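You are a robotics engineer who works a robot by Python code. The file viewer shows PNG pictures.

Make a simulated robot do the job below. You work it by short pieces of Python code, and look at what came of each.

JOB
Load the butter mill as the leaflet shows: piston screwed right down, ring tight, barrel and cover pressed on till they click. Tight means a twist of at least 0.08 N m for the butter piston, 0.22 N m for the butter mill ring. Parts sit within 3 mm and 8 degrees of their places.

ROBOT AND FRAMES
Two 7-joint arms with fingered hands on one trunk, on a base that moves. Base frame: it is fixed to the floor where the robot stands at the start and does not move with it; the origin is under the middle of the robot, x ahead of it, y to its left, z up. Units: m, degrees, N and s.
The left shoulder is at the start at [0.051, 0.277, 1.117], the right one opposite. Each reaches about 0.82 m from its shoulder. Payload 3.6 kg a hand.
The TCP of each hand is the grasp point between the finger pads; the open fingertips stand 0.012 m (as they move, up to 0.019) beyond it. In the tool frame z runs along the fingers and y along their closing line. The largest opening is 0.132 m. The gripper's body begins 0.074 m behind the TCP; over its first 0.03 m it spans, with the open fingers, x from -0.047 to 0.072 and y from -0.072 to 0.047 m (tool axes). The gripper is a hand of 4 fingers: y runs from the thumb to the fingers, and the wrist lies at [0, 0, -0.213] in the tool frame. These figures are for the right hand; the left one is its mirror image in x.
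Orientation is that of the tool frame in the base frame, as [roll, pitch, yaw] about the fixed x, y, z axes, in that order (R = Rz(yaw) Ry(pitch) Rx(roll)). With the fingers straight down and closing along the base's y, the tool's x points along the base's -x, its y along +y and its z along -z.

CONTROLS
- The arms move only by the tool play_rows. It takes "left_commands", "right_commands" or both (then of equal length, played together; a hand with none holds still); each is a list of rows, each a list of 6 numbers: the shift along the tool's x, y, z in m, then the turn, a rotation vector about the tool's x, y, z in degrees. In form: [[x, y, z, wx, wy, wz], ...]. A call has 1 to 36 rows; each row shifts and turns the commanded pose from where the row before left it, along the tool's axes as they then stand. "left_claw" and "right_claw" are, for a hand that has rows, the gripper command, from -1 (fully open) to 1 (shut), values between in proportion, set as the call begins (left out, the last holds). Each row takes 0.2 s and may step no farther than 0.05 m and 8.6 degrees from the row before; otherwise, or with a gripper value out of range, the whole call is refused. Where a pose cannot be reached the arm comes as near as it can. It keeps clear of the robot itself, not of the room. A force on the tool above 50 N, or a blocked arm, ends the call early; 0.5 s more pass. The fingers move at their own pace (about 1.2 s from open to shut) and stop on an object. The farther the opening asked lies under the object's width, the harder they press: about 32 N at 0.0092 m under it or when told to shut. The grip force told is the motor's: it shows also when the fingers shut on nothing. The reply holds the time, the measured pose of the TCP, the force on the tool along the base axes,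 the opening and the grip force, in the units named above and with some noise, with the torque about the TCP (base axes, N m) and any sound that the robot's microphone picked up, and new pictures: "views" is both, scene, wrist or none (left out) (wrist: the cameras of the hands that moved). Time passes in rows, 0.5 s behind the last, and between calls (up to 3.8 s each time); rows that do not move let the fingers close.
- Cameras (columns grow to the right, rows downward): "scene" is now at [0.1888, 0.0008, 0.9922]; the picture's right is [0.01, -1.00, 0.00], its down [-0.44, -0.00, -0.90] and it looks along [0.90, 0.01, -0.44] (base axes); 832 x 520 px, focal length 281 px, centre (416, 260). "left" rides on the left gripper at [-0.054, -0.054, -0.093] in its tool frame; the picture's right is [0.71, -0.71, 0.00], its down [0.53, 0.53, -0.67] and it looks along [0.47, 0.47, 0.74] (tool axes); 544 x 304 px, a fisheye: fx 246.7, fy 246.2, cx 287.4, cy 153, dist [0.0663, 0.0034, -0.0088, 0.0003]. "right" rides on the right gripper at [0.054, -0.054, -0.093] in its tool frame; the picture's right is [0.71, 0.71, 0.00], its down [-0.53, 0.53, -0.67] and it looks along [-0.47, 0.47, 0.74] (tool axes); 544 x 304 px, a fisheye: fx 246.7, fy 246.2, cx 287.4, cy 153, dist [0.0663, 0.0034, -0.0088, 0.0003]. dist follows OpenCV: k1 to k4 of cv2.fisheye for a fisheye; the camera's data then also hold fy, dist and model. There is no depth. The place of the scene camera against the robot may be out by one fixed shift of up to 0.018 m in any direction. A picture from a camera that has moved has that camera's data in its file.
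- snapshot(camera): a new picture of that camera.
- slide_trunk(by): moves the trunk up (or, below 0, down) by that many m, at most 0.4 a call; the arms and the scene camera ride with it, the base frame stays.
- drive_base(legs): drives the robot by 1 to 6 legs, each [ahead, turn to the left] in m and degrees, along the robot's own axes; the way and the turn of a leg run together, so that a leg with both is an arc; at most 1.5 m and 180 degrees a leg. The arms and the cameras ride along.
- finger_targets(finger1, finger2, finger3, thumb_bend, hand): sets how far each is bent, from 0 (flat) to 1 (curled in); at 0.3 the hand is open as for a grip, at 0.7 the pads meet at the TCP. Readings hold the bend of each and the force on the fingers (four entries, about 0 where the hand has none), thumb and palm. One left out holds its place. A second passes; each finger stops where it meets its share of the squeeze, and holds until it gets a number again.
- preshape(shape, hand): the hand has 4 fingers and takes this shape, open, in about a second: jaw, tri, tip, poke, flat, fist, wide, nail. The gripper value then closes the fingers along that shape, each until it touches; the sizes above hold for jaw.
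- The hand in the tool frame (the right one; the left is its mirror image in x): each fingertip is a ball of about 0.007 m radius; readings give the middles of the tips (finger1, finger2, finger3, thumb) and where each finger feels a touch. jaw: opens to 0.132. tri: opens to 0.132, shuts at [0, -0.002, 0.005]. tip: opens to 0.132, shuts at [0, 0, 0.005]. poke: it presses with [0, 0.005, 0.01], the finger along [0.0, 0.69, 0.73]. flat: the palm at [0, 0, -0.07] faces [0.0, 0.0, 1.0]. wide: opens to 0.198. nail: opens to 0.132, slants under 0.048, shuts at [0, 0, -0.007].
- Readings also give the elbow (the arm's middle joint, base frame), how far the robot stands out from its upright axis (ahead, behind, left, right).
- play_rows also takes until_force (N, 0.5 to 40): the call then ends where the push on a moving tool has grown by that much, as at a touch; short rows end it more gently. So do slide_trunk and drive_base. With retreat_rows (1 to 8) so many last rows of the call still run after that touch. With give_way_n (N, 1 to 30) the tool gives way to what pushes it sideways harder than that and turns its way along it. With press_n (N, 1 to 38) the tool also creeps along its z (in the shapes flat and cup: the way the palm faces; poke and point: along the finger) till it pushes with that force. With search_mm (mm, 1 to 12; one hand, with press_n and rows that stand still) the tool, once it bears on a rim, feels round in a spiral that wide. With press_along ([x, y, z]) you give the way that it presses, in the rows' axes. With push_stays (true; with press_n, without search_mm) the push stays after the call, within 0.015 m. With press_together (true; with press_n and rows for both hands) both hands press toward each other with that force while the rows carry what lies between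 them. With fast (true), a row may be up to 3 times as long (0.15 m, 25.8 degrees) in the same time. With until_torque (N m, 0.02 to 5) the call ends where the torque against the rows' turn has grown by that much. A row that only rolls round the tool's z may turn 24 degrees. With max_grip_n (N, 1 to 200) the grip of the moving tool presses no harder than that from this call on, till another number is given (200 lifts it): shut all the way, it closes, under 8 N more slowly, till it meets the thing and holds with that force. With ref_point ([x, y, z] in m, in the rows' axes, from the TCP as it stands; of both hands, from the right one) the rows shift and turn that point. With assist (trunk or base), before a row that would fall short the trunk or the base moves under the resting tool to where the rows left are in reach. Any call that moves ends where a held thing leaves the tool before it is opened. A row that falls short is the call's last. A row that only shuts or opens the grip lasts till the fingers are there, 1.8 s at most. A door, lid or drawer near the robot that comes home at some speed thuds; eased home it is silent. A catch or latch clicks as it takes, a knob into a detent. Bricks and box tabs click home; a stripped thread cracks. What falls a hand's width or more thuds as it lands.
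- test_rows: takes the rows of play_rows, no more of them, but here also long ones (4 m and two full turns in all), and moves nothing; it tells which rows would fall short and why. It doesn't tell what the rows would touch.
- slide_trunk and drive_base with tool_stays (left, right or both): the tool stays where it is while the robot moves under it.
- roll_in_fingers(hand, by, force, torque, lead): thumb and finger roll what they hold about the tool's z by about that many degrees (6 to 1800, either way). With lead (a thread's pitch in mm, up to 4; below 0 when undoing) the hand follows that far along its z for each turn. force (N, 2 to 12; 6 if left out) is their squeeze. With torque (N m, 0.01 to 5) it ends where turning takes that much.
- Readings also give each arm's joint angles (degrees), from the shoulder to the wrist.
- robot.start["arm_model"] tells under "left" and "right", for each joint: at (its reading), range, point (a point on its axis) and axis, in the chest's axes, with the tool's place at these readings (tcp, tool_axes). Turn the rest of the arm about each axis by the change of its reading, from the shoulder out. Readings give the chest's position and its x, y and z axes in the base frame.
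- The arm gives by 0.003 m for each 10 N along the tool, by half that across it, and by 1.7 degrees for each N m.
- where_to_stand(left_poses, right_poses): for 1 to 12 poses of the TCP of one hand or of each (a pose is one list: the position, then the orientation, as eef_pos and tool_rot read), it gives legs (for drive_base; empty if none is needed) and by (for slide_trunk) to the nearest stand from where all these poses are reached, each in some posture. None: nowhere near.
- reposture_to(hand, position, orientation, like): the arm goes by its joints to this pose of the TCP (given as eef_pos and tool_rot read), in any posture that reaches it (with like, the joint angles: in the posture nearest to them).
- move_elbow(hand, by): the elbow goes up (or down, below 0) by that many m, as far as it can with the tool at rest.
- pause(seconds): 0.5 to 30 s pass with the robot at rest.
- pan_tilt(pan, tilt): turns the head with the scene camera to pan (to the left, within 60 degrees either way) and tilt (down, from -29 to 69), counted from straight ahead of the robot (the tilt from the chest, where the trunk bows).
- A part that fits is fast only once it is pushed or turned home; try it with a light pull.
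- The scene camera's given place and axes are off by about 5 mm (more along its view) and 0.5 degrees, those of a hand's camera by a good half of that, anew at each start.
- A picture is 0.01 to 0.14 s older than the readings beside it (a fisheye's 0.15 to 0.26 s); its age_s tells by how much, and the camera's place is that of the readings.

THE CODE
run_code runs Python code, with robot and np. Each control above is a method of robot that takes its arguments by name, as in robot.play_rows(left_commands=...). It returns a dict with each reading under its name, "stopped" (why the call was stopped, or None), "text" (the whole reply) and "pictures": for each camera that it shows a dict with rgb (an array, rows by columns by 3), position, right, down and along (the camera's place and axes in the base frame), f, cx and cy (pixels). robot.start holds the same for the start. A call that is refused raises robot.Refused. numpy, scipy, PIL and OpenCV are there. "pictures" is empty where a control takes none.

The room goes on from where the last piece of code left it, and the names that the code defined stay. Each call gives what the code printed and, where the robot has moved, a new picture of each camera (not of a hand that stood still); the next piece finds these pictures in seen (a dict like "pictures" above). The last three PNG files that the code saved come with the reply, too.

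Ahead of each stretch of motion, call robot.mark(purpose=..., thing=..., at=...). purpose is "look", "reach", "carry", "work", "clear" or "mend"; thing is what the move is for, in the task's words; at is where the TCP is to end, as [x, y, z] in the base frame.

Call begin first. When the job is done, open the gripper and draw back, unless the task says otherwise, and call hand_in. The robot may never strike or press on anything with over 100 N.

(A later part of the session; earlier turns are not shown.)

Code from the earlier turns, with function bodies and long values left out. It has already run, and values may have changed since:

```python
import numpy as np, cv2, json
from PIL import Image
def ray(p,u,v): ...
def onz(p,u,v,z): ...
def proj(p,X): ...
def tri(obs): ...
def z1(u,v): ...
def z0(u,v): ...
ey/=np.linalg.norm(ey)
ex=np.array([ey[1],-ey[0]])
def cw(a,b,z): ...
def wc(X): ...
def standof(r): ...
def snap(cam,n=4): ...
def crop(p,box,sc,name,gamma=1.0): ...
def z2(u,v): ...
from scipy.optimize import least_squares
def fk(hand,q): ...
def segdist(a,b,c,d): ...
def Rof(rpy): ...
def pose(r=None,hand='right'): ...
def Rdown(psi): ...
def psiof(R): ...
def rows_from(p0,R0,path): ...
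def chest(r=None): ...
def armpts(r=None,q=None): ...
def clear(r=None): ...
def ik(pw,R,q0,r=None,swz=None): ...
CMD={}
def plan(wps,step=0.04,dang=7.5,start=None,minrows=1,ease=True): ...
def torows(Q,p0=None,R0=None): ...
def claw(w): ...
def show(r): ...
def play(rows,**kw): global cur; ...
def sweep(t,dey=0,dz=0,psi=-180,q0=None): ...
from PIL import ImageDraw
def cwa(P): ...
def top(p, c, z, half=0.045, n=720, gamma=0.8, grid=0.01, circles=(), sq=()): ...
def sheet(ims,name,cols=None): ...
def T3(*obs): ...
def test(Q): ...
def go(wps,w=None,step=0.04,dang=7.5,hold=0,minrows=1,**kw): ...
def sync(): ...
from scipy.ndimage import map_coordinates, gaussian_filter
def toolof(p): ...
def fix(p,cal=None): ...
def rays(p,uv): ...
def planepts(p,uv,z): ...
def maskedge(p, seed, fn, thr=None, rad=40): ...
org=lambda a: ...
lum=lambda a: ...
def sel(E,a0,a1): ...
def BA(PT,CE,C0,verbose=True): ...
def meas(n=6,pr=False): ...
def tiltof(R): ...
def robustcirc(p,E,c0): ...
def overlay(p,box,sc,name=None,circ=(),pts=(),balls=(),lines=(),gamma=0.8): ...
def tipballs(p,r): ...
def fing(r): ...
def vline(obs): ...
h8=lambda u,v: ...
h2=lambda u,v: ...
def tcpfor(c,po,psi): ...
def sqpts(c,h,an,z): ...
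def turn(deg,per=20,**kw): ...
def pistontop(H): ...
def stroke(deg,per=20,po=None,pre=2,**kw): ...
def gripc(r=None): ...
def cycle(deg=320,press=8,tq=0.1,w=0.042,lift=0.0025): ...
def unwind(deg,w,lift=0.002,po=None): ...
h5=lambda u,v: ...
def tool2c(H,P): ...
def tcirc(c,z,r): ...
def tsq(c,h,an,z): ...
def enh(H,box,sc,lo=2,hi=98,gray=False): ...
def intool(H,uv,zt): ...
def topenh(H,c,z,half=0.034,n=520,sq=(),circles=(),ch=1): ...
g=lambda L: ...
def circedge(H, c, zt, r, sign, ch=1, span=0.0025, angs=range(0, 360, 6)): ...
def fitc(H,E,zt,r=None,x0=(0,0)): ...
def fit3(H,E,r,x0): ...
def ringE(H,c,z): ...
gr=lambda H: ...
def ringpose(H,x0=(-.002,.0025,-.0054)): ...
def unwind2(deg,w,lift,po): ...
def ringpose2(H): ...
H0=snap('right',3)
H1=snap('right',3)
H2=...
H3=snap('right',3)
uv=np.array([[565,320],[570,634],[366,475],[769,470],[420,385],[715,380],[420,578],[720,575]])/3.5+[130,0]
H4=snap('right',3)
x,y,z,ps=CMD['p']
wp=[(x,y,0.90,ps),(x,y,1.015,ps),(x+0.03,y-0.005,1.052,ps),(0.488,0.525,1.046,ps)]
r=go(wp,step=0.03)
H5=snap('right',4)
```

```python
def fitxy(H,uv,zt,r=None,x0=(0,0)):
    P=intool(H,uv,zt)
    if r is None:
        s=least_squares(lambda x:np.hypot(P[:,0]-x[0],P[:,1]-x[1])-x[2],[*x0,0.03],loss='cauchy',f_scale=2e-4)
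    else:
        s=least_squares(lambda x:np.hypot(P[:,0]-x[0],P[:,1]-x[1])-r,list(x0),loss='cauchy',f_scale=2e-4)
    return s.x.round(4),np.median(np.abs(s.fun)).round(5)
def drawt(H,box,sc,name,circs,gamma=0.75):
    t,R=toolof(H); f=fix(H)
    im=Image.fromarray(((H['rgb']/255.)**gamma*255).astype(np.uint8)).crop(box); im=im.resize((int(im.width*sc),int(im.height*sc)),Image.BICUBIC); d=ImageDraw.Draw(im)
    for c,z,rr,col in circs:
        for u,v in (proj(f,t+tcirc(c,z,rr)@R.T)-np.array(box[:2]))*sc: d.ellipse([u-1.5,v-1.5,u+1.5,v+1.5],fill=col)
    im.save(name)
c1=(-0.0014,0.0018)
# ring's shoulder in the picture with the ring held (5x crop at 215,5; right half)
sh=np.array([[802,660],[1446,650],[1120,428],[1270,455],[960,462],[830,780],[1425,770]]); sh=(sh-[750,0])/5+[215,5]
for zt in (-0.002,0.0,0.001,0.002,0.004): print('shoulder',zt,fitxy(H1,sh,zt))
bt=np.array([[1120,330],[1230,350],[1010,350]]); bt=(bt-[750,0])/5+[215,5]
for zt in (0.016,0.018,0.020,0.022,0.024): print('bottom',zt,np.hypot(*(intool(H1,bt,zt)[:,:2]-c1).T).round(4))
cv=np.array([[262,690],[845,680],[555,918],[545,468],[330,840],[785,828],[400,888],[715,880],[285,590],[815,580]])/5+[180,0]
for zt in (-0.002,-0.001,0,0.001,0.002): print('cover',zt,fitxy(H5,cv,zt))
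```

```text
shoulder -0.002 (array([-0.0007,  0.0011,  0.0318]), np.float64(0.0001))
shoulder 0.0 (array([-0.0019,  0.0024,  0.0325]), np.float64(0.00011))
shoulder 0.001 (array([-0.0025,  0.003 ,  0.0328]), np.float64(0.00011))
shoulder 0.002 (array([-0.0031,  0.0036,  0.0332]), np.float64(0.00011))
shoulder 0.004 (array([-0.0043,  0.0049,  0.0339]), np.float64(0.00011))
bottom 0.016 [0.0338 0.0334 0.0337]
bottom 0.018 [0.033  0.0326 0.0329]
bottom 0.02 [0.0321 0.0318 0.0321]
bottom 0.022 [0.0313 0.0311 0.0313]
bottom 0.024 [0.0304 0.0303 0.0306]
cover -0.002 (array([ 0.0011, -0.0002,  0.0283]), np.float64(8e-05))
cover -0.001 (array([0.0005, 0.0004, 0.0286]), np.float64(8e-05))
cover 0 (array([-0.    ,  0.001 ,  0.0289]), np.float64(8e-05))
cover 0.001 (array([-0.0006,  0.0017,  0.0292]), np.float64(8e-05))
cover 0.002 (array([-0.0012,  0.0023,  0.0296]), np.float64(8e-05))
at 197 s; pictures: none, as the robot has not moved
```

```python
angs=range(-85,-4,3)
for zt in (0.038,0.0403,0.042):
    E=circedge(H5,(0,0),zt,0.0322,+1,ch=1,span=0.004,angs=angs)
    print('shoulder',zt,len(E),fitxy(H5,E,zt,0.0320),fitxy(H5,E,zt))
for zt in (0.059,0.061,0.063):
    E=circedge(H5,(0,0),zt,0.0322,+1,ch=0,span=0.005,angs=range(-100,10,3))
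    print('bottom',zt,len(E),fitxy(H5,E,zt,0.0321),fitxy(H5,E,zt))
drawt(H5,(220,0,360,190),6,'o.png',[((0,0.001),0.0,0.0289,'red'),((0,0.001),0.0148,0.0289,'red'),((0,0.001),0.0403,0.0322,'yellow'),((0,0.001),0.061,0.0321,'yellow'),((0,0.001),0.1953,0.029,'white')])
```

```text
shoulder 0.038 24 (array([0.0008, 0.    ]), np.float64(0.00022)) (array([ 0.0054, -0.0067,  0.0242]), np.float64(0.00018))
shoulder 0.0403 26 (array([0.0001, 0.0003]), np.float64(0.00027)) (array([ 0.0043, -0.0054,  0.0251]), np.float64(0.00016))
shoulder 0.042 25 (array([-0.0002,  0.0009]), np.float64(0.00019)) (array([ 0.0034, -0.0045,  0.0258]), np.float64(0.00018))
bottom 0.059 17 (array([-0.    , -0.0004]), np.float64(0.00141)) (array([ 0.0032, -0.005 ,  0.0267]), np.float64(0.00045))
bottom 0.061 23 (array([-0.0026, -0.0025]), np.float64(0.00106)) (array([ 0.0002, -0.0041,  0.029 ]), np.float64(0.00057))
bottom 0.063 29 (array([ 0.0016, -0.003 ]), np.float64(0.00362)) (array([ 0.0012, -0.0035,  0.0279]), np.float64(0.00289))
at 197 s; pictures: o.png
```

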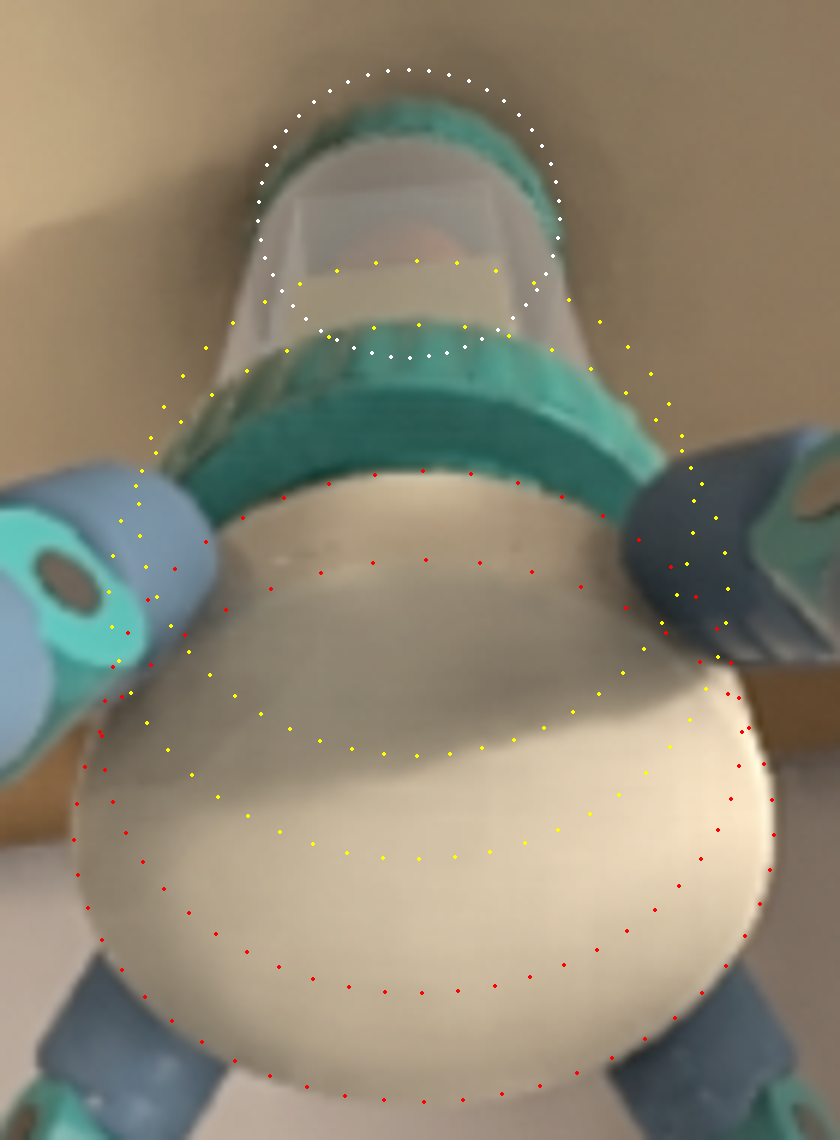

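```python
print('cam tcp H1',wc(toolof(H1)[0]).round(4),'H5',wc(toolof(H5)[0]).round(4),'H0',wc(toolof(H0)[0]).round(4))
c0=(-0.004,0.005)
for zt in (0.038,0.0403,0.042):
    E=circedge(H5,c0,zt,0.0322,+1,ch=1,span=0.002,angs=range(-88,0,3))
    print('shoulder',zt,len(E),fitxy(H5,E,zt,0.0320,c0),fitxy(H5,E,zt,None,c0))
for zt in (0.059,0.061,0.063):
    E=circedge(H5,c0,zt,0.0322,+1,ch=0,span=0.003,angs=range(-100,10,3))
    print('bottom',zt,len(E),fitxy(H5,E,zt,0.0321,c0),fitxy(H5,E,zt,None,c0))
# same edges in the picture with the ring held, for a like-for-like check
E=circedge(H1,c1,0.020,0.0321,+1,ch=0,span=0.002,angs=range(-80,-10,3)); print('held bottom',len(E),fitxy(H1,E,0.020,0.0321,c1))
drawt(H5,(220,0,360,190),6,'o.png',[((0,0.001),0.0,0.0289,'red'),((0,0.001),0.0148,0.0289,'red'),(c0,0.0403,0.0322,'yellow'),(c0,0.061,0.0321,'yellow'),(c0,0.1953,0.029,'white')])
S5=snap('scene',6)
Image.fromarray(((S5['rgb']/255.)**0.7*255).astype(np.uint8)).crop((605,170,705,240)).resize((1200,840),Image.BICUBIC).save('s5.png')
```

```text
cam tcp H1 [0.4879 0.5251 1.0055] H5 [0.4878 0.525  1.0463] H0 [0.4848 0.5239 1.0053]
shoulder 0.038 28 (array([-0.0047,  0.0037]), np.float64(6e-05)) (array([-0.0047,  0.0037,  0.0321]), np.float64(7e-05))
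shoulder 0.0403 27 (array([-0.0052,  0.0045]), np.float64(5e-05)) (array([-0.0063,  0.0051,  0.0333]), np.float64(7e-05))
shoulder 0.042 27 (array([-0.0056,  0.005 ]), np.float64(8e-05)) (array([-0.0064,  0.0055,  0.0329]), np.float64(9e-05))
bottom 0.059 37 (array([-0.0049,  0.0047]), np.float64(0.0002)) (array([-0.0031,  0.0029,  0.0297]), np.float64(0.00015))
bottom 0.061 35 (array([-0.0054,  0.0051]), np.float64(0.00012)) (array([-0.004 ,  0.0039,  0.0304]), np.float64(0.00011))
bottom 0.063 35 (array([-0.0059,  0.0056]), np.float64(0.00011)) (array([-0.0052,  0.0049,  0.0312]), np.float64(0.0001))
held bottom 24 (array([-0.0016,  0.0019]), np.float64(0.00023))
at 197 s; pictures: o.png, s5.png
```

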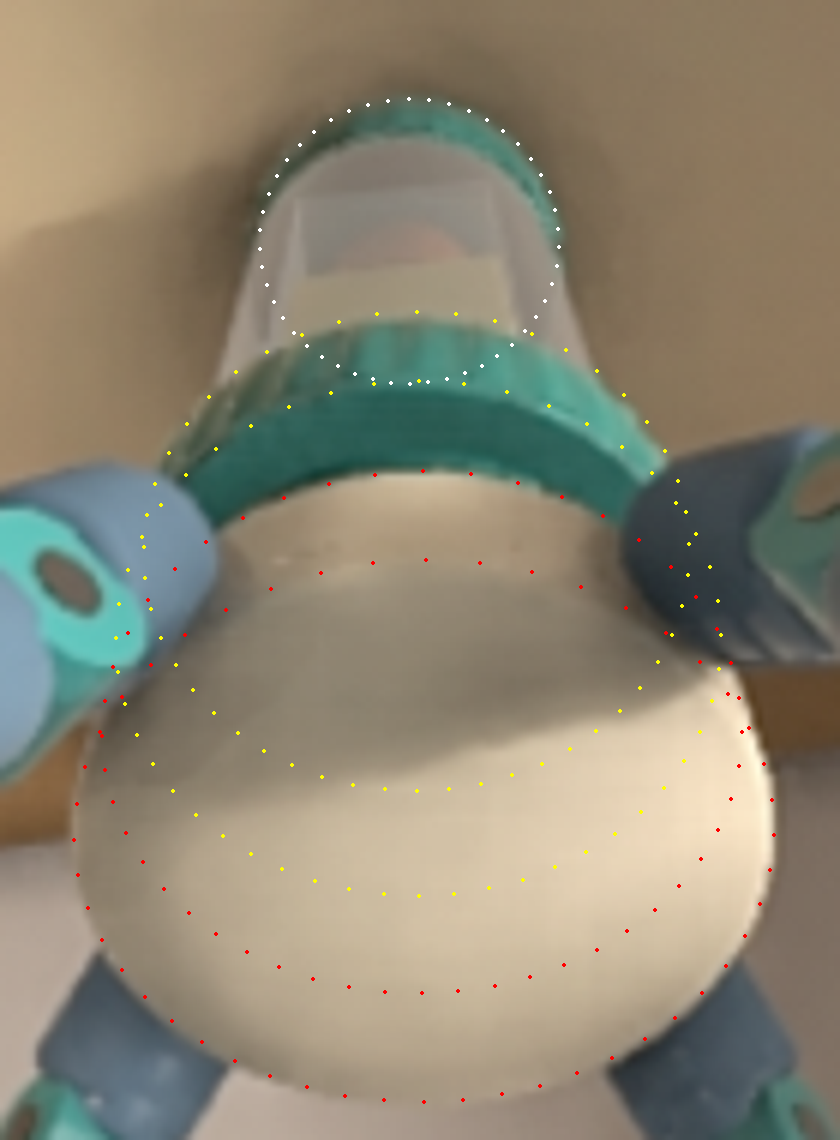

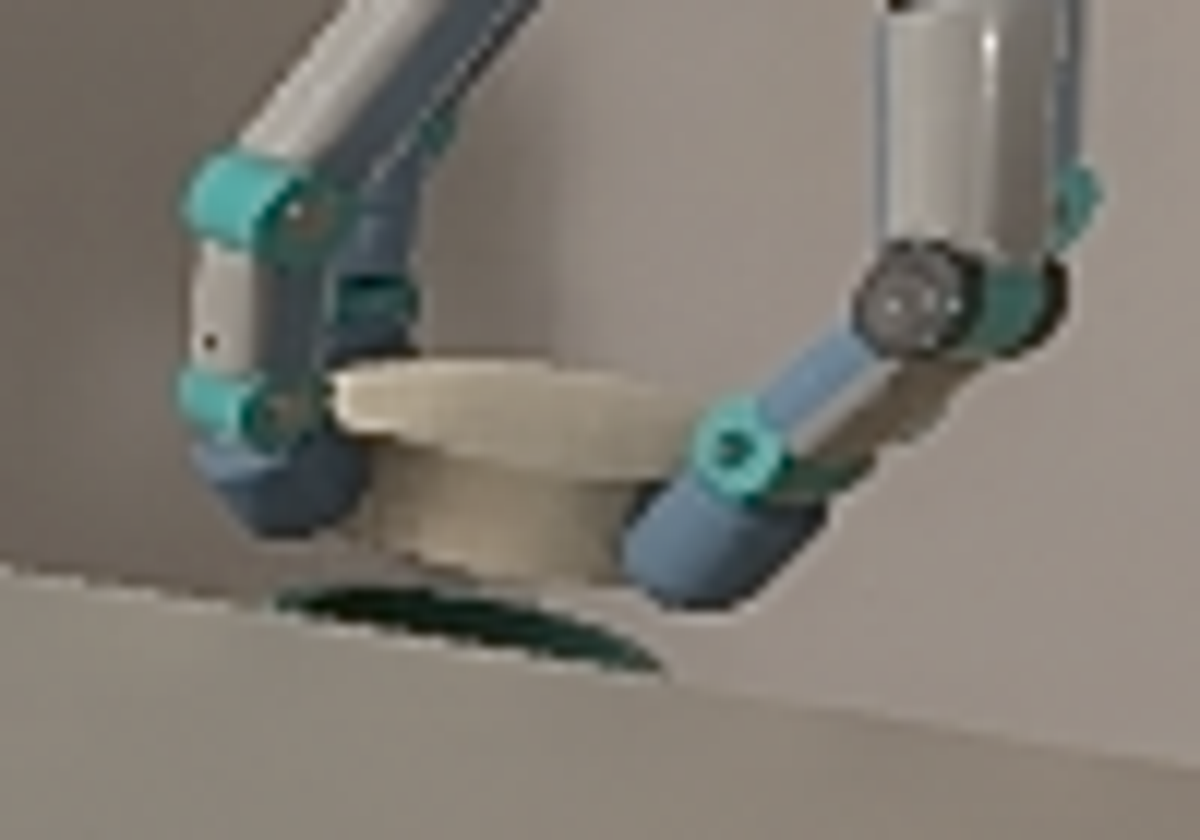

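```python
def basefit(H,c0,zt):
    out=[]
    t,R=toolof(H); f=fix(H); g=H['rgb'].astype(float); img=gaussian_filter((g[...,1]-g[...,0])/(g[...,1]+g[...,0]+10),0.6)
    cam=R.T@(f['position']-t); a0=np.arctan2(cam[1]-c0[1],cam[0]-c0[0]); rr=np.linspace(0.018,0.042,97)
    for a in a0+np.radians(np.arange(-55,56,5)):
        P=np.c_[c0[0]+rr*np.cos(a),c0[1]+rr*np.sin(a),np.full(97,zt)]; uv=proj(f,t+P@R.T)
        pr=map_coordinates(img,[uv[:,1]-.5,uv[:,0]-.5],order=1); k=np.argmin(np.gradient(pr)); out.append(uv[k])
    c,e=fitxy(H,np.array(out),zt,0.0285,c0); return c,e,tool2c(H,[[*c,zt]])[0].round(4)
for nm,H in (('H0',H0),('H1',H1),('H2',H2),('H3',H3),('H4',H4),('H5',H5)):
    t,R=toolof(H); tc=wc(t); c0=(R.T@(np.array(cw(0.489,0.524,0.85))-t))
    print(nm,tc.round(4),basefit(H,c0[:2],c0[2]),'tilt',np.degrees([R[:2,2]@ex,R[:2,2]@ey]).round(2))
```

```text
H0 [0.4848 0.5239 1.0053] (array([0.0002, 0.0011]), np.float64(0.00024), array([0.4864, 0.5243, 0.85  ])) tilt [0.2  0.03]
H1 [0.4879 0.5251 1.0055] (array([-0.0006, -0.0009]), np.float64(0.00024), array([0.488 , 0.5245, 0.85  ])) tilt [0.36 0.02]
H2 [0.3867 0.5405 0.9292] (array([-0.0705,  0.0704]), np.float64(0.00025), array([0.4852, 0.5243, 0.85  ])) tilt [0.15 0.3 ]
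H3 [0.3909 0.5402 0.8667] (array([-0.0693,  0.071 ]), np.float64(0.00028), array([0.4892, 0.526 , 0.85  ])) tilt [0.29 0.22]
H4 [0.3909 0.5395 0.8646] (array([-0.0695,  0.0707]), np.float64(0.00018), array([0.489, 0.525, 0.85 ])) tilt [0.12 0.23]
H5 [0.4878 0.525  1.0463] (array([-0.0044,  0.0055]), np.float64(0.00018), array([0.4951, 0.5255, 0.85  ])) tilt [0.06 0.24]
at 197 s; pictures: none, as the robot has not moved
```

```python
dx,dy=-0.0053,0.0039
rows=[[dx*0.45,dy*0.45,0.003,0,0,0],[dx*0.45,dy*0.45,0.006,0,0,0],[dx*0.1,dy*0.1,0.0045,0,0,0]]
r=play(rows); v=Rdown(CMD['p'][3])@np.array([dx,dy,0.0135]); CMD['p'][:3]+=[v[:2]@ex,v[:2]@ey,v[2]]; print(CMD)
H6=snap('right',4); print(wc(toolof(H6)[0]).round(4))
c0=(0,0.001)
for zt in (0.025,0.0268,0.0285):
    E=circedge(H6,c0,zt,0.0322,+1,ch=1,span=0.002,angs=range(-80,-8,3))
    print('shoulder',zt,len(E),fitxy(H6,E,zt,0.0320,c0))
    zb=zt+0.0207
    E=circedge(H6,c0,zb,0.0322,+1,ch=0,span=0.003,angs=range(-90,0,3))
    print('bottom',zb,len(E),fitxy(H6,E,zb,0.0321,c0))
drawt(H6,(220,0,360,190),6,'o.png',[((0,0.001),0.0,0.0289,'red'),((0,0.001),0.0148,0.0289,'red'),(c0,0.0268,0.0322,'yellow'),(c0,0.0475,0.0321,'yellow'),(c0,0.1818,0.029,'white')])
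```

```text
stop: None | tcp [0.4936 0.522  1.0347] psi 125.9 tilt [0.2 0.2] | F [ 0.2 -0.4  0.1] T [-0.01  0.    0.01] | w 0.0518 19.8
   q [34.2, 124.0, -103.7, 90.9, 144.2, -37.7, -3.6] elbow [0.32  0.433 1.46 ] clear 0.243 chest z 1.3185
    right_touch : [[0.0272, 0.0002, 0.0049], [0.0001, 0.0289, 0.0049], [-0.028, 0.0003, 0.0054], [-0.0003, -0.0273, 0.0049]]
    right joints allow a turn about the tool's z of : [180.0, -180.0]
{'p': array([   0.49425636,    0.5229609 ,    1.0325    , -234.4       ])}
[0.4955 0.5233 1.0338]
shoulder 0.025 17 (array([0.003 , 0.0032]), np.float64(0.00019))
bottom 0.045700000000000005 27 (array([0.0009, 0.0027]), np.float64(0.00022))
shoulder 0.0268 17 (array([0.0021, 0.0018]), np.float64(0.00048))
bottom 0.0475 27 (array([0.0007, 0.0033]), np.float64(0.00021))
shoulder 0.0285 16 (array([0.0022, 0.0024]), np.float64(0.00023))
bottom 0.0492 26 (array([0.0001, 0.0036]), np.float64(0.00028))
at 198 s; pictures: scene, right, o.png
```

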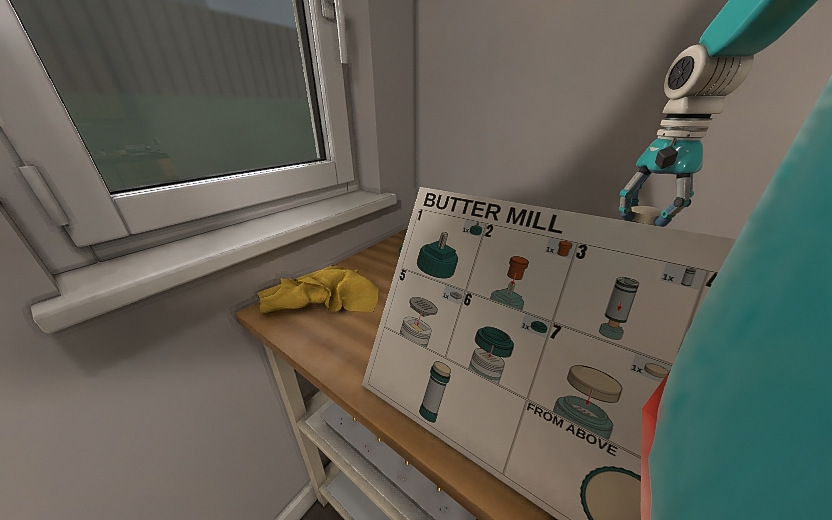

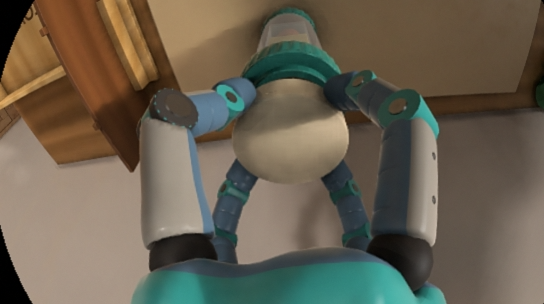

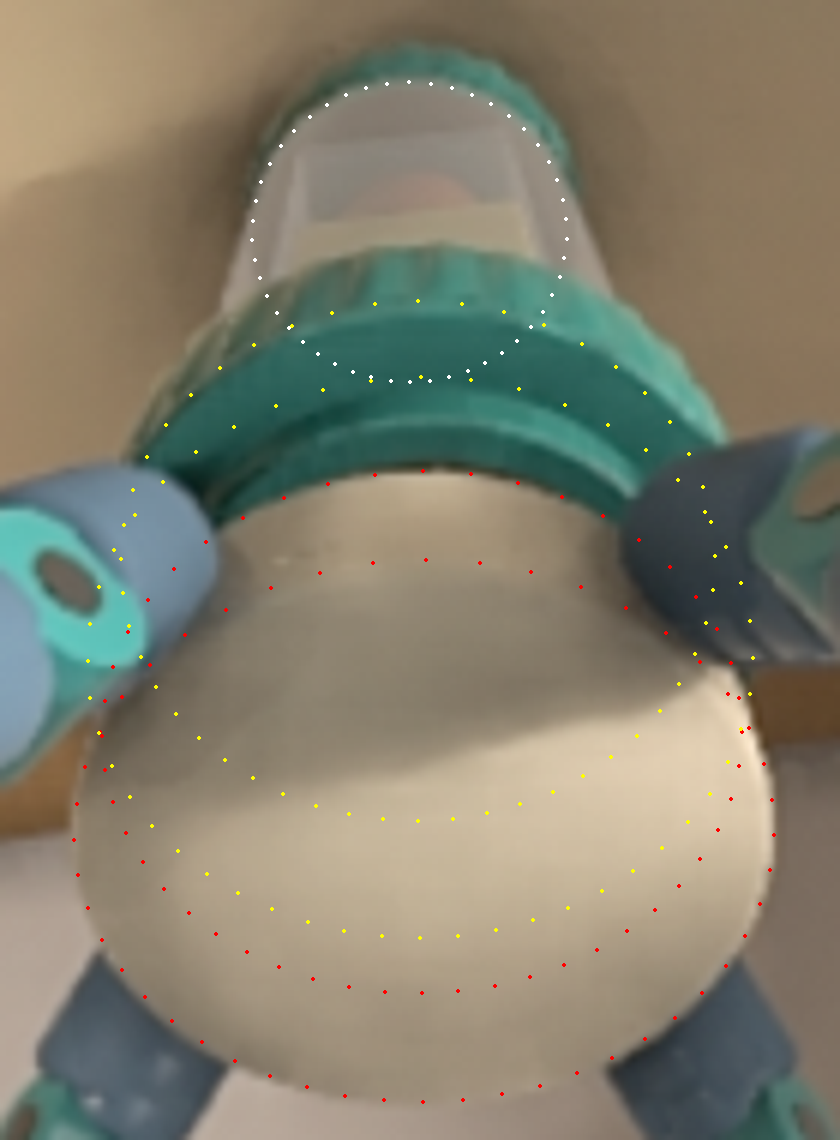

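```python
r=robot.pause(seconds=0.5); cur=r; show(r)
H7=snap('right',4); print(wc(toolof(H7)[0]).round(4),H7.get('age_s'))
print('diff to H6',np.abs(H7['rgb'].astype(float)-H6['rgb']).mean())
def ringfit(H,zs,c0):
    for it in range(2):
        E=circedge(H,c0,zs,0.0322,+1,ch=1,span=0.002,angs=range(-80,-8,3)); a=fitxy(H,E,zs,0.0320,c0)
        E2=circedge(H,c0,zs+0.0207,0.0322,+1,ch=0,span=0.003,angs=range(-90,0,3)); b=fitxy(H,E2,zs+0.0207,0.0321,c0)
        c0=(a[0]+b[0])/2
    return a,len(E),b,len(E2)
for zs in (0.026,0.028,0.030): print(zs,ringfit(H7,zs,(0.0045,-0.0025)))
c0=(0.0045,-0.0025)
drawt(H7,(220,0,360,190),6,'o.png',[((0,0.001),0.0,0.0289,'red'),((0,0.001),0.0148,0.0289,'red'),(c0,0.028,0.0322,'yellow'),(c0,0.021,0.025,'cyan'),(c0,0.0487,0.0321,'yellow'),(c0,0.183,0.029,'white')])
```

```text
stop: None | tcp [0.4934 0.5221 1.0346] psi 125.9 tilt [0.2 0.2] | F [ 1.   0.2 -0.6] T [-0.04  0.02  0.  ] | w 0.0517 20.0
   q [34.2, 124.0, -103.7, 90.9, 144.2, -37.7, -3.6] elbow [0.32  0.433 1.46 ] clear 0.243 chest z 1.3185
    left_mean force : [-0.23, -0.25, -0.01]
    right_mean force : [-0.17, -0.24, 0.1]
    right_touch : [[0.0286, -0.001, 0.0051], [-0.0003, 0.0285, 0.0052], [-0.0279, 0.0, 0.0046], [-0.0001, -0.0285, 0.005]]
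[0.4954 0.5233 1.0338] 0.212
diff to H6 4.337560065144479
0.026 ((array([ 0.004 , -0.0034]), np.float64(0.00013)), 22, (array([ 0.0038, -0.0032]), np.float64(0.0001)), 29)
0.028 ((array([ 0.0036, -0.0028]), np.float64(8e-05)), 23, (array([ 0.0034, -0.0028]), np.float64(0.00014)), 30)
0.03 ((array([ 0.0032, -0.0023]), np.float64(7e-05)), 24, (array([ 0.003 , -0.0024]), np.float64(0.00013)), 30)
at 199 s; pictures: scene, o.png
```

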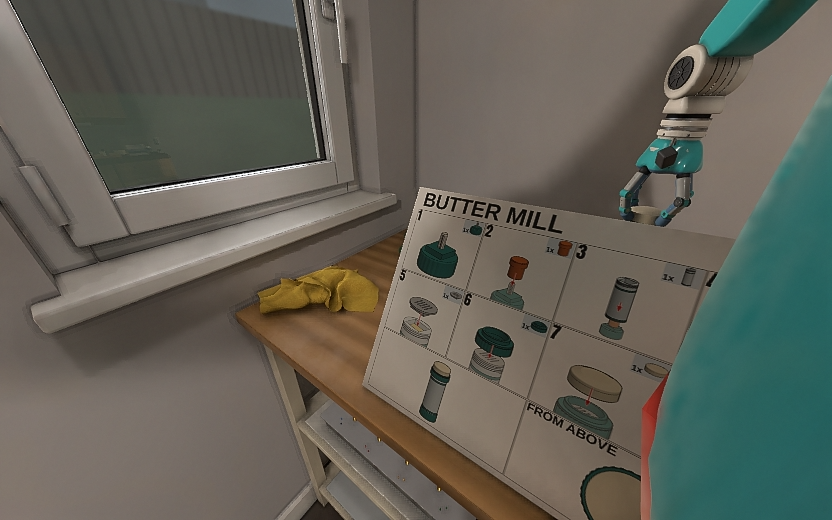

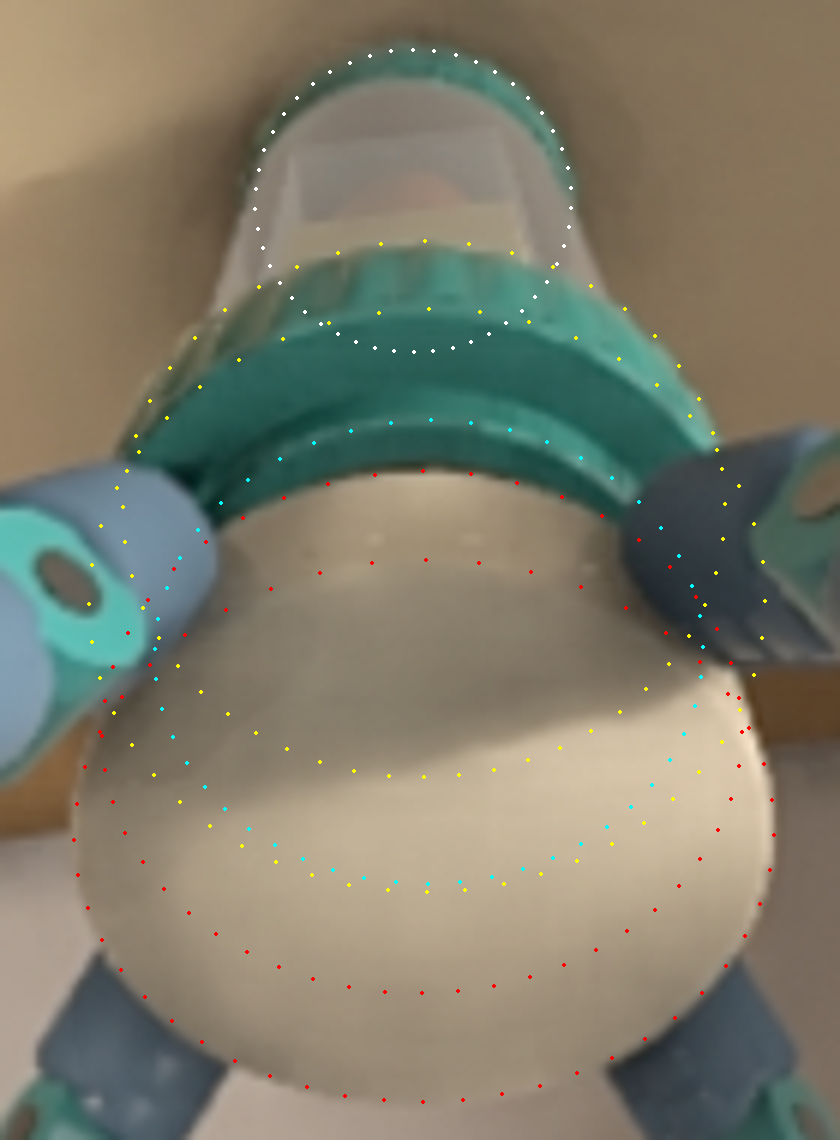

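```python
dx,dy,dz=0.0035,-0.0036,0.003
rows=[[dx*0.6,dy*0.6,dz*0.5,0,0,0],[dx*0.4,dy*0.4,dz*0.5,0,0,0],[0]*6,[0]*6]
r=play(rows); v=Rdown(CMD['p'][3])@np.array([dx,dy,dz]); CMD['p'][:3]+=[v[:2]@ex,v[:2]@ey,v[2]]; print(CMD)
H8=snap('right',4); print(wc(toolof(H8)[0]).round(4))
for zs in (0.023,0.025,0.027): print(zs,ringfit(H8,zs,(0.0,0.001)))
c0=(0,0.001)
drawt(H8,(220,0,360,190),6,'o.png',[((0,0.001),0.0,0.0289,'red'),((0,0.001),0.0148,0.0289,'red'),(c0,0.025,0.0322,'yellow'),(c0,0.018,0.025,'cyan'),(c0,0.0457,0.0321,'yellow'),(c0,0.180,0.029,'white')])
```

```text
stop: None | tcp [0.4902 0.5238 1.0308] psi 125.9 tilt [0.2 0.2] | F [ 0.  -0.4 -0.7] T [-0.02  0.02  0.  ] | w 0.0518 20.1
   q [33.8, 124.1, -103.5, 92.2, 143.5, -36.6, -2.6] elbow [0.32  0.433 1.46 ] clear 0.243 chest z 1.3185
    left_mean force : [-0.45, 0.01, 0.25]
    right_mean force : [0.07, -0.44, -0.25]
    right_touch : [[0.0287, -0.0001, 0.0049], [-0.0004, 0.0283, 0.0052], [-0.0277, 0.0002, 0.0054], [-0.0004, -0.0277, 0.0051]]
    right joints allow a turn about the tool's z of : [180.0, -180.0]
{'p': array([   0.48929176,    0.52371107,    1.0295    , -234.4       ])}
[0.4891 0.5235 1.0298]
0.023 ((array([0.0005, 0.0009]), np.float64(5e-05)), 23, (array([0.0002, 0.0011]), np.float64(0.00014)), 30)
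0.025 ((array([0.0001, 0.0015]), np.float64(0.0001)), 23, (array([-0.0001,  0.0016]), np.float64(0.00013)), 30)
0.027 ((array([-0.0004,  0.0022]), np.float64(0.00011)), 23, (array([-0.0006,  0.0021]), np.float64(0.00014)), 30)
at 200 s; pictures: scene, right, o.png
```

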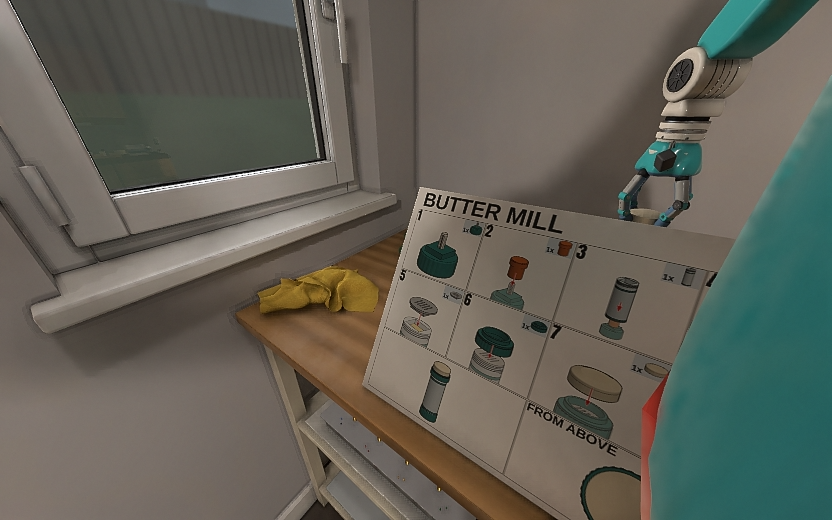

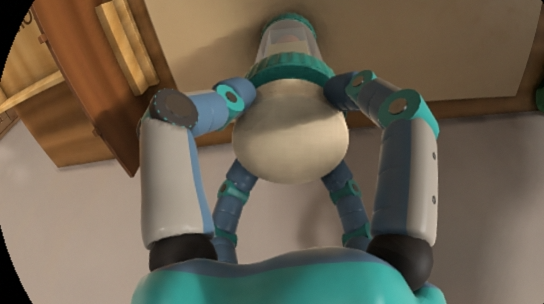

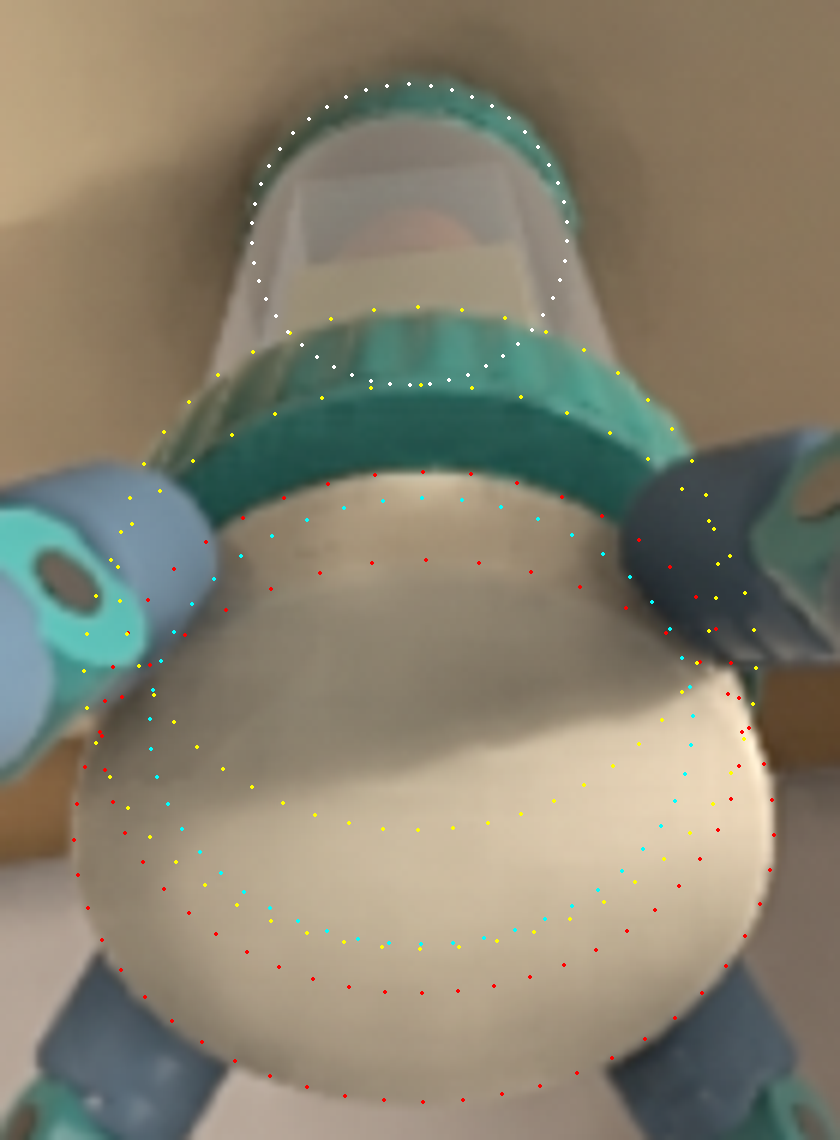

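```python
robot.mark(purpose='work',thing='cover',at=[float(v) for v in cw(0.4895,0.5237,1.02)])
r=play([[0,0.0001,0.003,0,0,0]]*5,until_force=4)
sync(); print(CMD); fing(r)
H9=snap('right',3); print(wc(toolof(H9)[0]).round(4))
drawt(H9,(220,0,360,190),6,'o.png',[((0,0.001),0.0,0.0289,'red'),((0,0.001),0.0148,0.0289,'red'),(c0,0.0148,0.0322,'yellow')])
```

```text
stop: stopped in row 5 (right hand): the force on the tool changed by as much as was asked; the commanded pose now lies on the row's line, as far along as the tool got | tcp [0.4888 0.5228 1.0215] psi 125.9 tilt [0.2 0.3] | F [-0.7 -0.3  0.5] T [ 0.03  0.03 -0.03] | w 0.0518 20.5
   q [34.0, 122.7, -104.5, 91.5, 144.4, -35.7, -3.3] elbow [0.323 0.433 1.452] clear 0.243 chest z 1.3184
    right_touch : [[0.0298, 0.0001, 0.0052], [0.0002, 0.029, 0.0049], [-0.0278, -0.0003, 0.0049], [0.0, -0.0278, 0.0054]]
    right joints allow a turn about the tool's z of : [180.0, -180.0]
    heard : snap
    stopped in row 5 (right hand) : the force on the tool changed by as much as was asked; the commanded pose now lies on the row's line, as far along as the tool got
{'p': array([   0.48879988,    0.52275035,    1.0215    , -234.1       ])}
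tips [[0.0317, -0.0004, 0.0043], [-0.0002, 0.0329, 0.005], [-0.0319, 0.0002, 0.0038], [0.0, -0.0309, 0.0054]] forces [19.1, 18.7, 18.7, 0.0, 19.5, 0.0] bend [0.55, 0.55, 0.55, 0.55]
[0.4892 0.5231 1.0215]
at 202 s; pictures: scene, right, o.png
```

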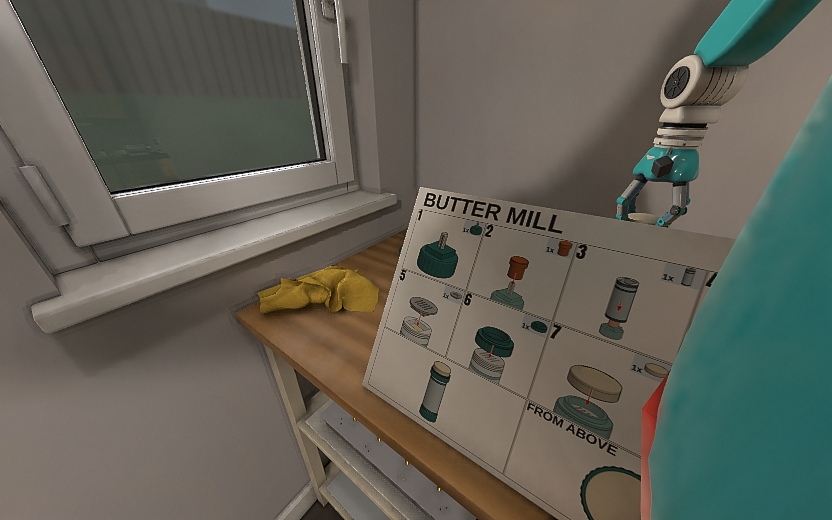

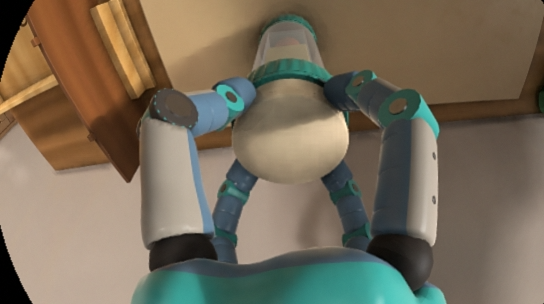

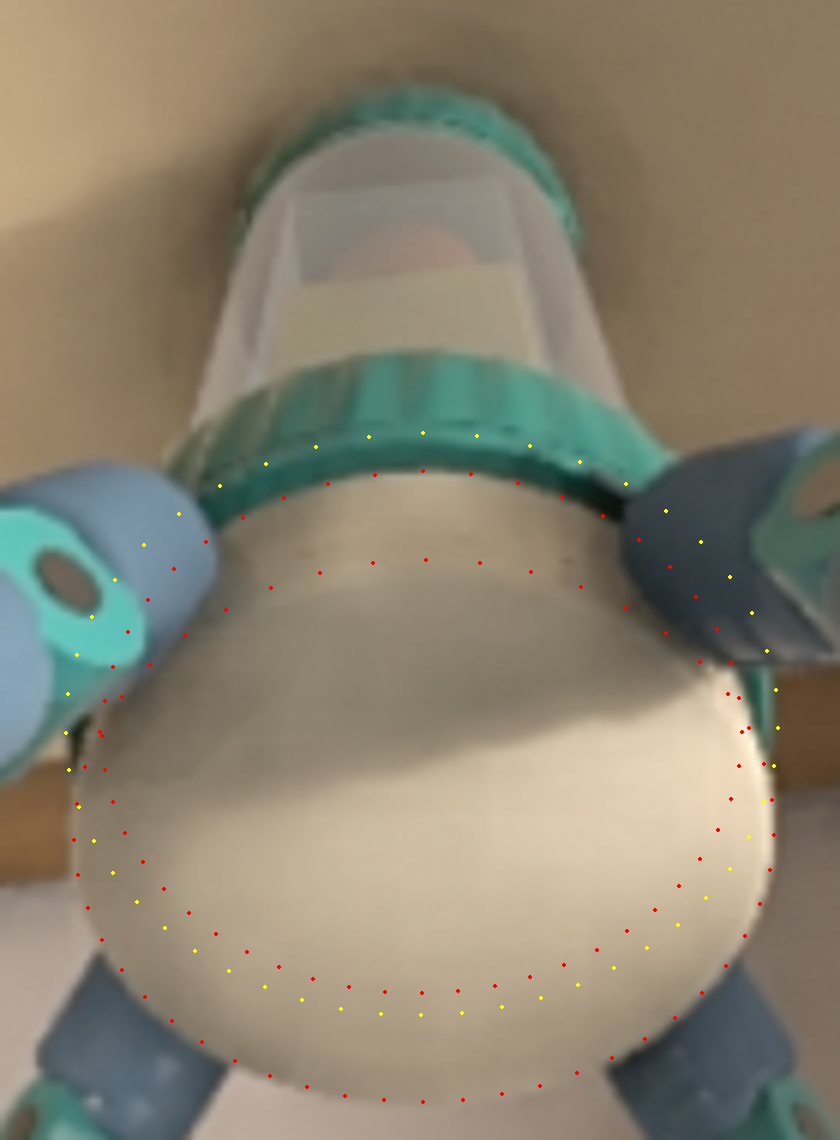

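```python
r=play([[0]*6]*5,press_n=15)
print(meas(2)[0].round(4))
```

```text
stop: None | tcp [0.4901 0.523  1.0221] psi 126.1 tilt [0.5 0.4] | F [-1.6  1.3 15.4] T [0.01 0.02 0.01] | w 0.0522 19.7
   q [34.0, 122.4, -104.8, 91.3, 144.6, -35.2, -3.4] elbow [0.323 0.437 1.454] clear 0.245 chest z 1.3189
    left_mean force : [0.1, -0.1, 0.16]
    right_mean force : [-1.04, 2.14, 11.94]
    right_touch : [[0.0287, 0.0009, 0.0057], [0.0002, 0.0285, 0.006], [-0.0289, -0.0014, 0.0056], [0.0005, -0.028, 0.0047]]
    right joints allow a turn about the tool's z of : [180.0, -180.0]
[0.489  0.5242 1.021 ]
at 203 s; pictures: scene
```

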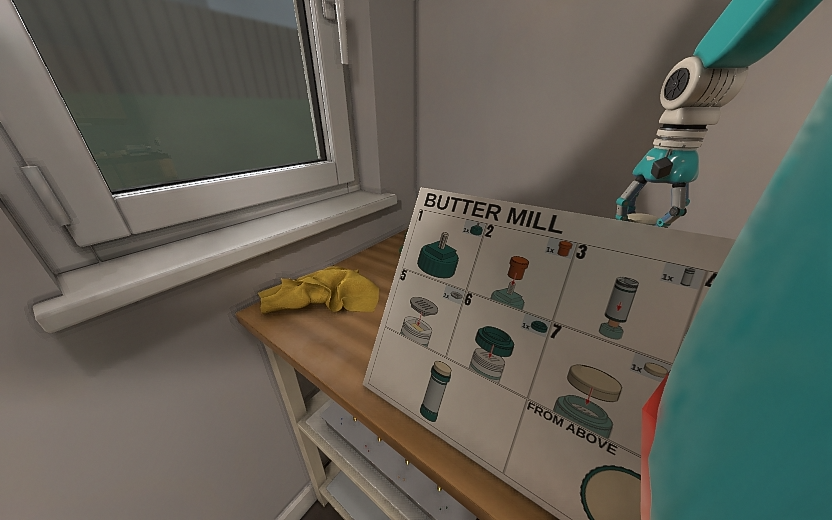

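```python
r=play([[0,0,-0.003,0,0,0],[0,0,-0.0025,0,0,0],[0,0,-0.0017,0,0,0],[0]*6,[0]*6,[0]*6])
H10=snap('right',3); print(wc(toolof(H10)[0]).round(4))
drawt(H10,(220,0,360,190),6,'o.png',[((0,0.001),0.0,0.0289,'red'),((0,0.001),0.0148,0.0289,'red'),(c0,0.0148,0.0322,'yellow')])
```

```text
stop: None | tcp [0.4898 0.5237 1.0227] psi 125.8 tilt [0.6 0.4] | F [-0.4  1.3  2. ] T [ 0.01  0.05 -0.04] | w 0.052 20.0
   q [33.7, 122.9, -104.3, 92.0, 144.0, -35.1, -2.8] elbow [0.322 0.436 1.454] clear 0.243 chest z 1.3189
    left_mean force : [-0.13, -0.03, 0.06]
    right_mean force : [-0.03, 0.95, 1.51]
    right_touch : [[0.0282, 0.001, 0.0058], [0.0, 0.0293, 0.0047], [-0.0285, 0.0003, 0.005], [0.0, -0.0282, 0.0047]]
    right joints allow a turn about the tool's z of : [180.0, -180.0]
[0.4883 0.5242 1.0213]
at 205 s; pictures: scene, o.png
```

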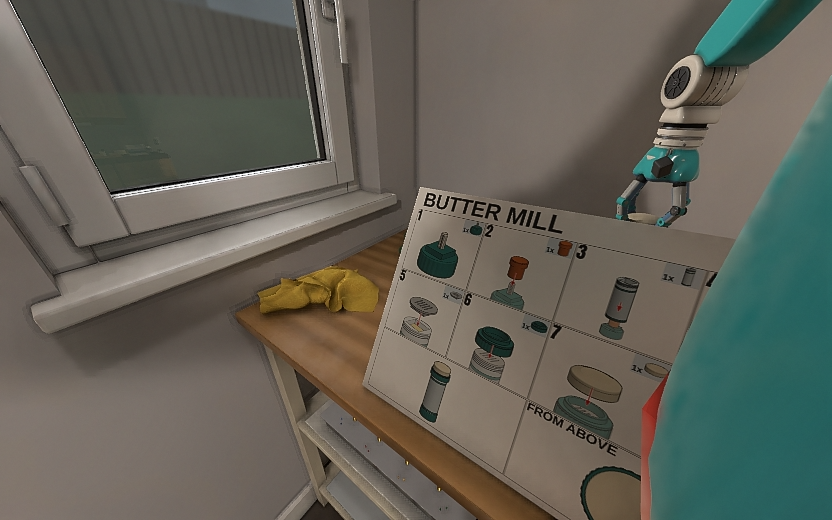

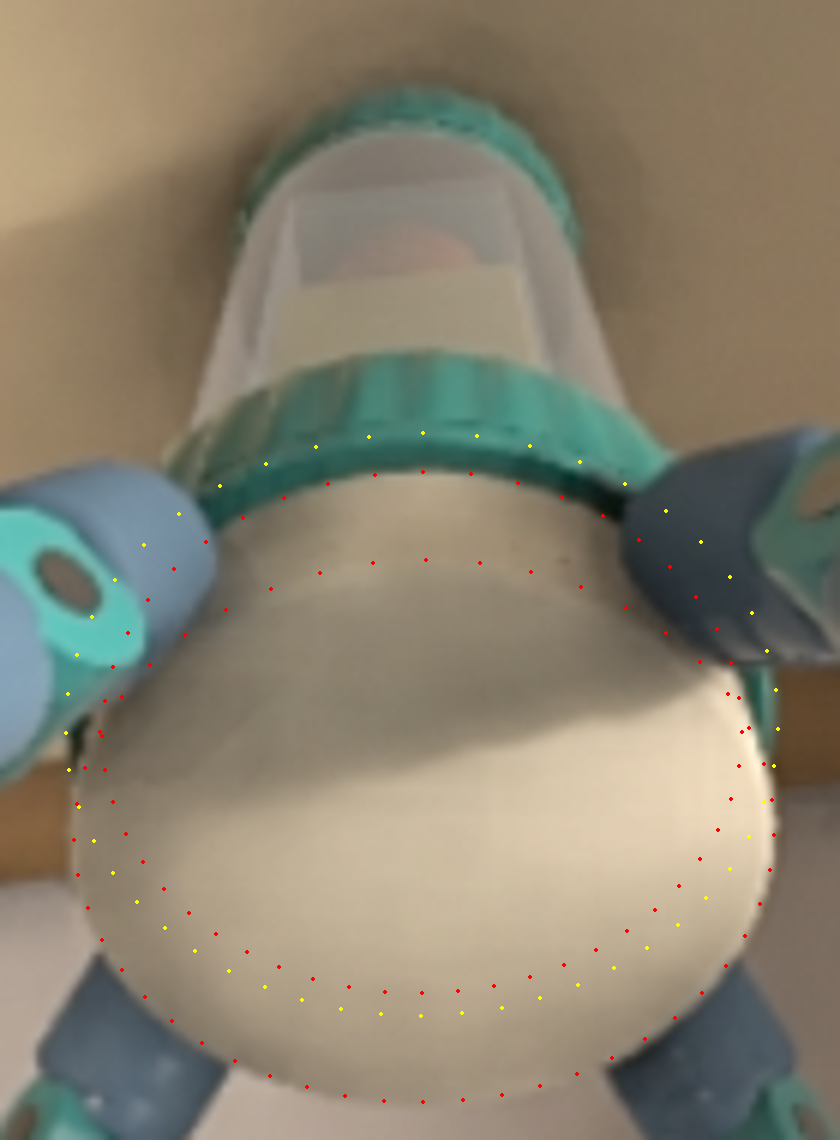

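```python
r=play([[0,0,-0.0016,0,0,0],[0,0,-0.0016,0,0,0],[0]*6,[0]*6,[0]*6])
H11=snap('right',3); print(wc(toolof(H11)[0]).round(4))
drawt(H11,(220,0,360,190),6,'o.png',[((0,0.001),0.0,0.0289,'red'),((0,0.001),0.0148,0.0289,'red'),(c0,0.0148,0.0322,'yellow')])
```

```text
stop: None | tcp [0.4897 0.5249 1.0237] psi 126.0 tilt [0.3 0.1] | F [ 0.4 -0.1 -2.5] T [0.01 0.01 0.01] | w 0.052 20.3
   q [33.7, 123.1, -103.9, 91.9, 143.7, -35.7, -2.5] elbow [0.323 0.432 1.458] clear 0.243 chest z 1.3188
    left_mean force : [-0.09, 0.06, 0.29]
    right_mean force : [0.06, -0.13, -3.8]
    right_touch : [[0.0289, -0.0002, 0.0051], [0.0002, 0.0294, 0.0043], [-0.0273, -0.0004, 0.0039], [0.0, -0.0282, 0.0052]]
    right joints allow a turn about the tool's z of : [180.0, -180.0]
[0.4897 0.5241 1.0243]
at 206 s; pictures: scene, o.png
```

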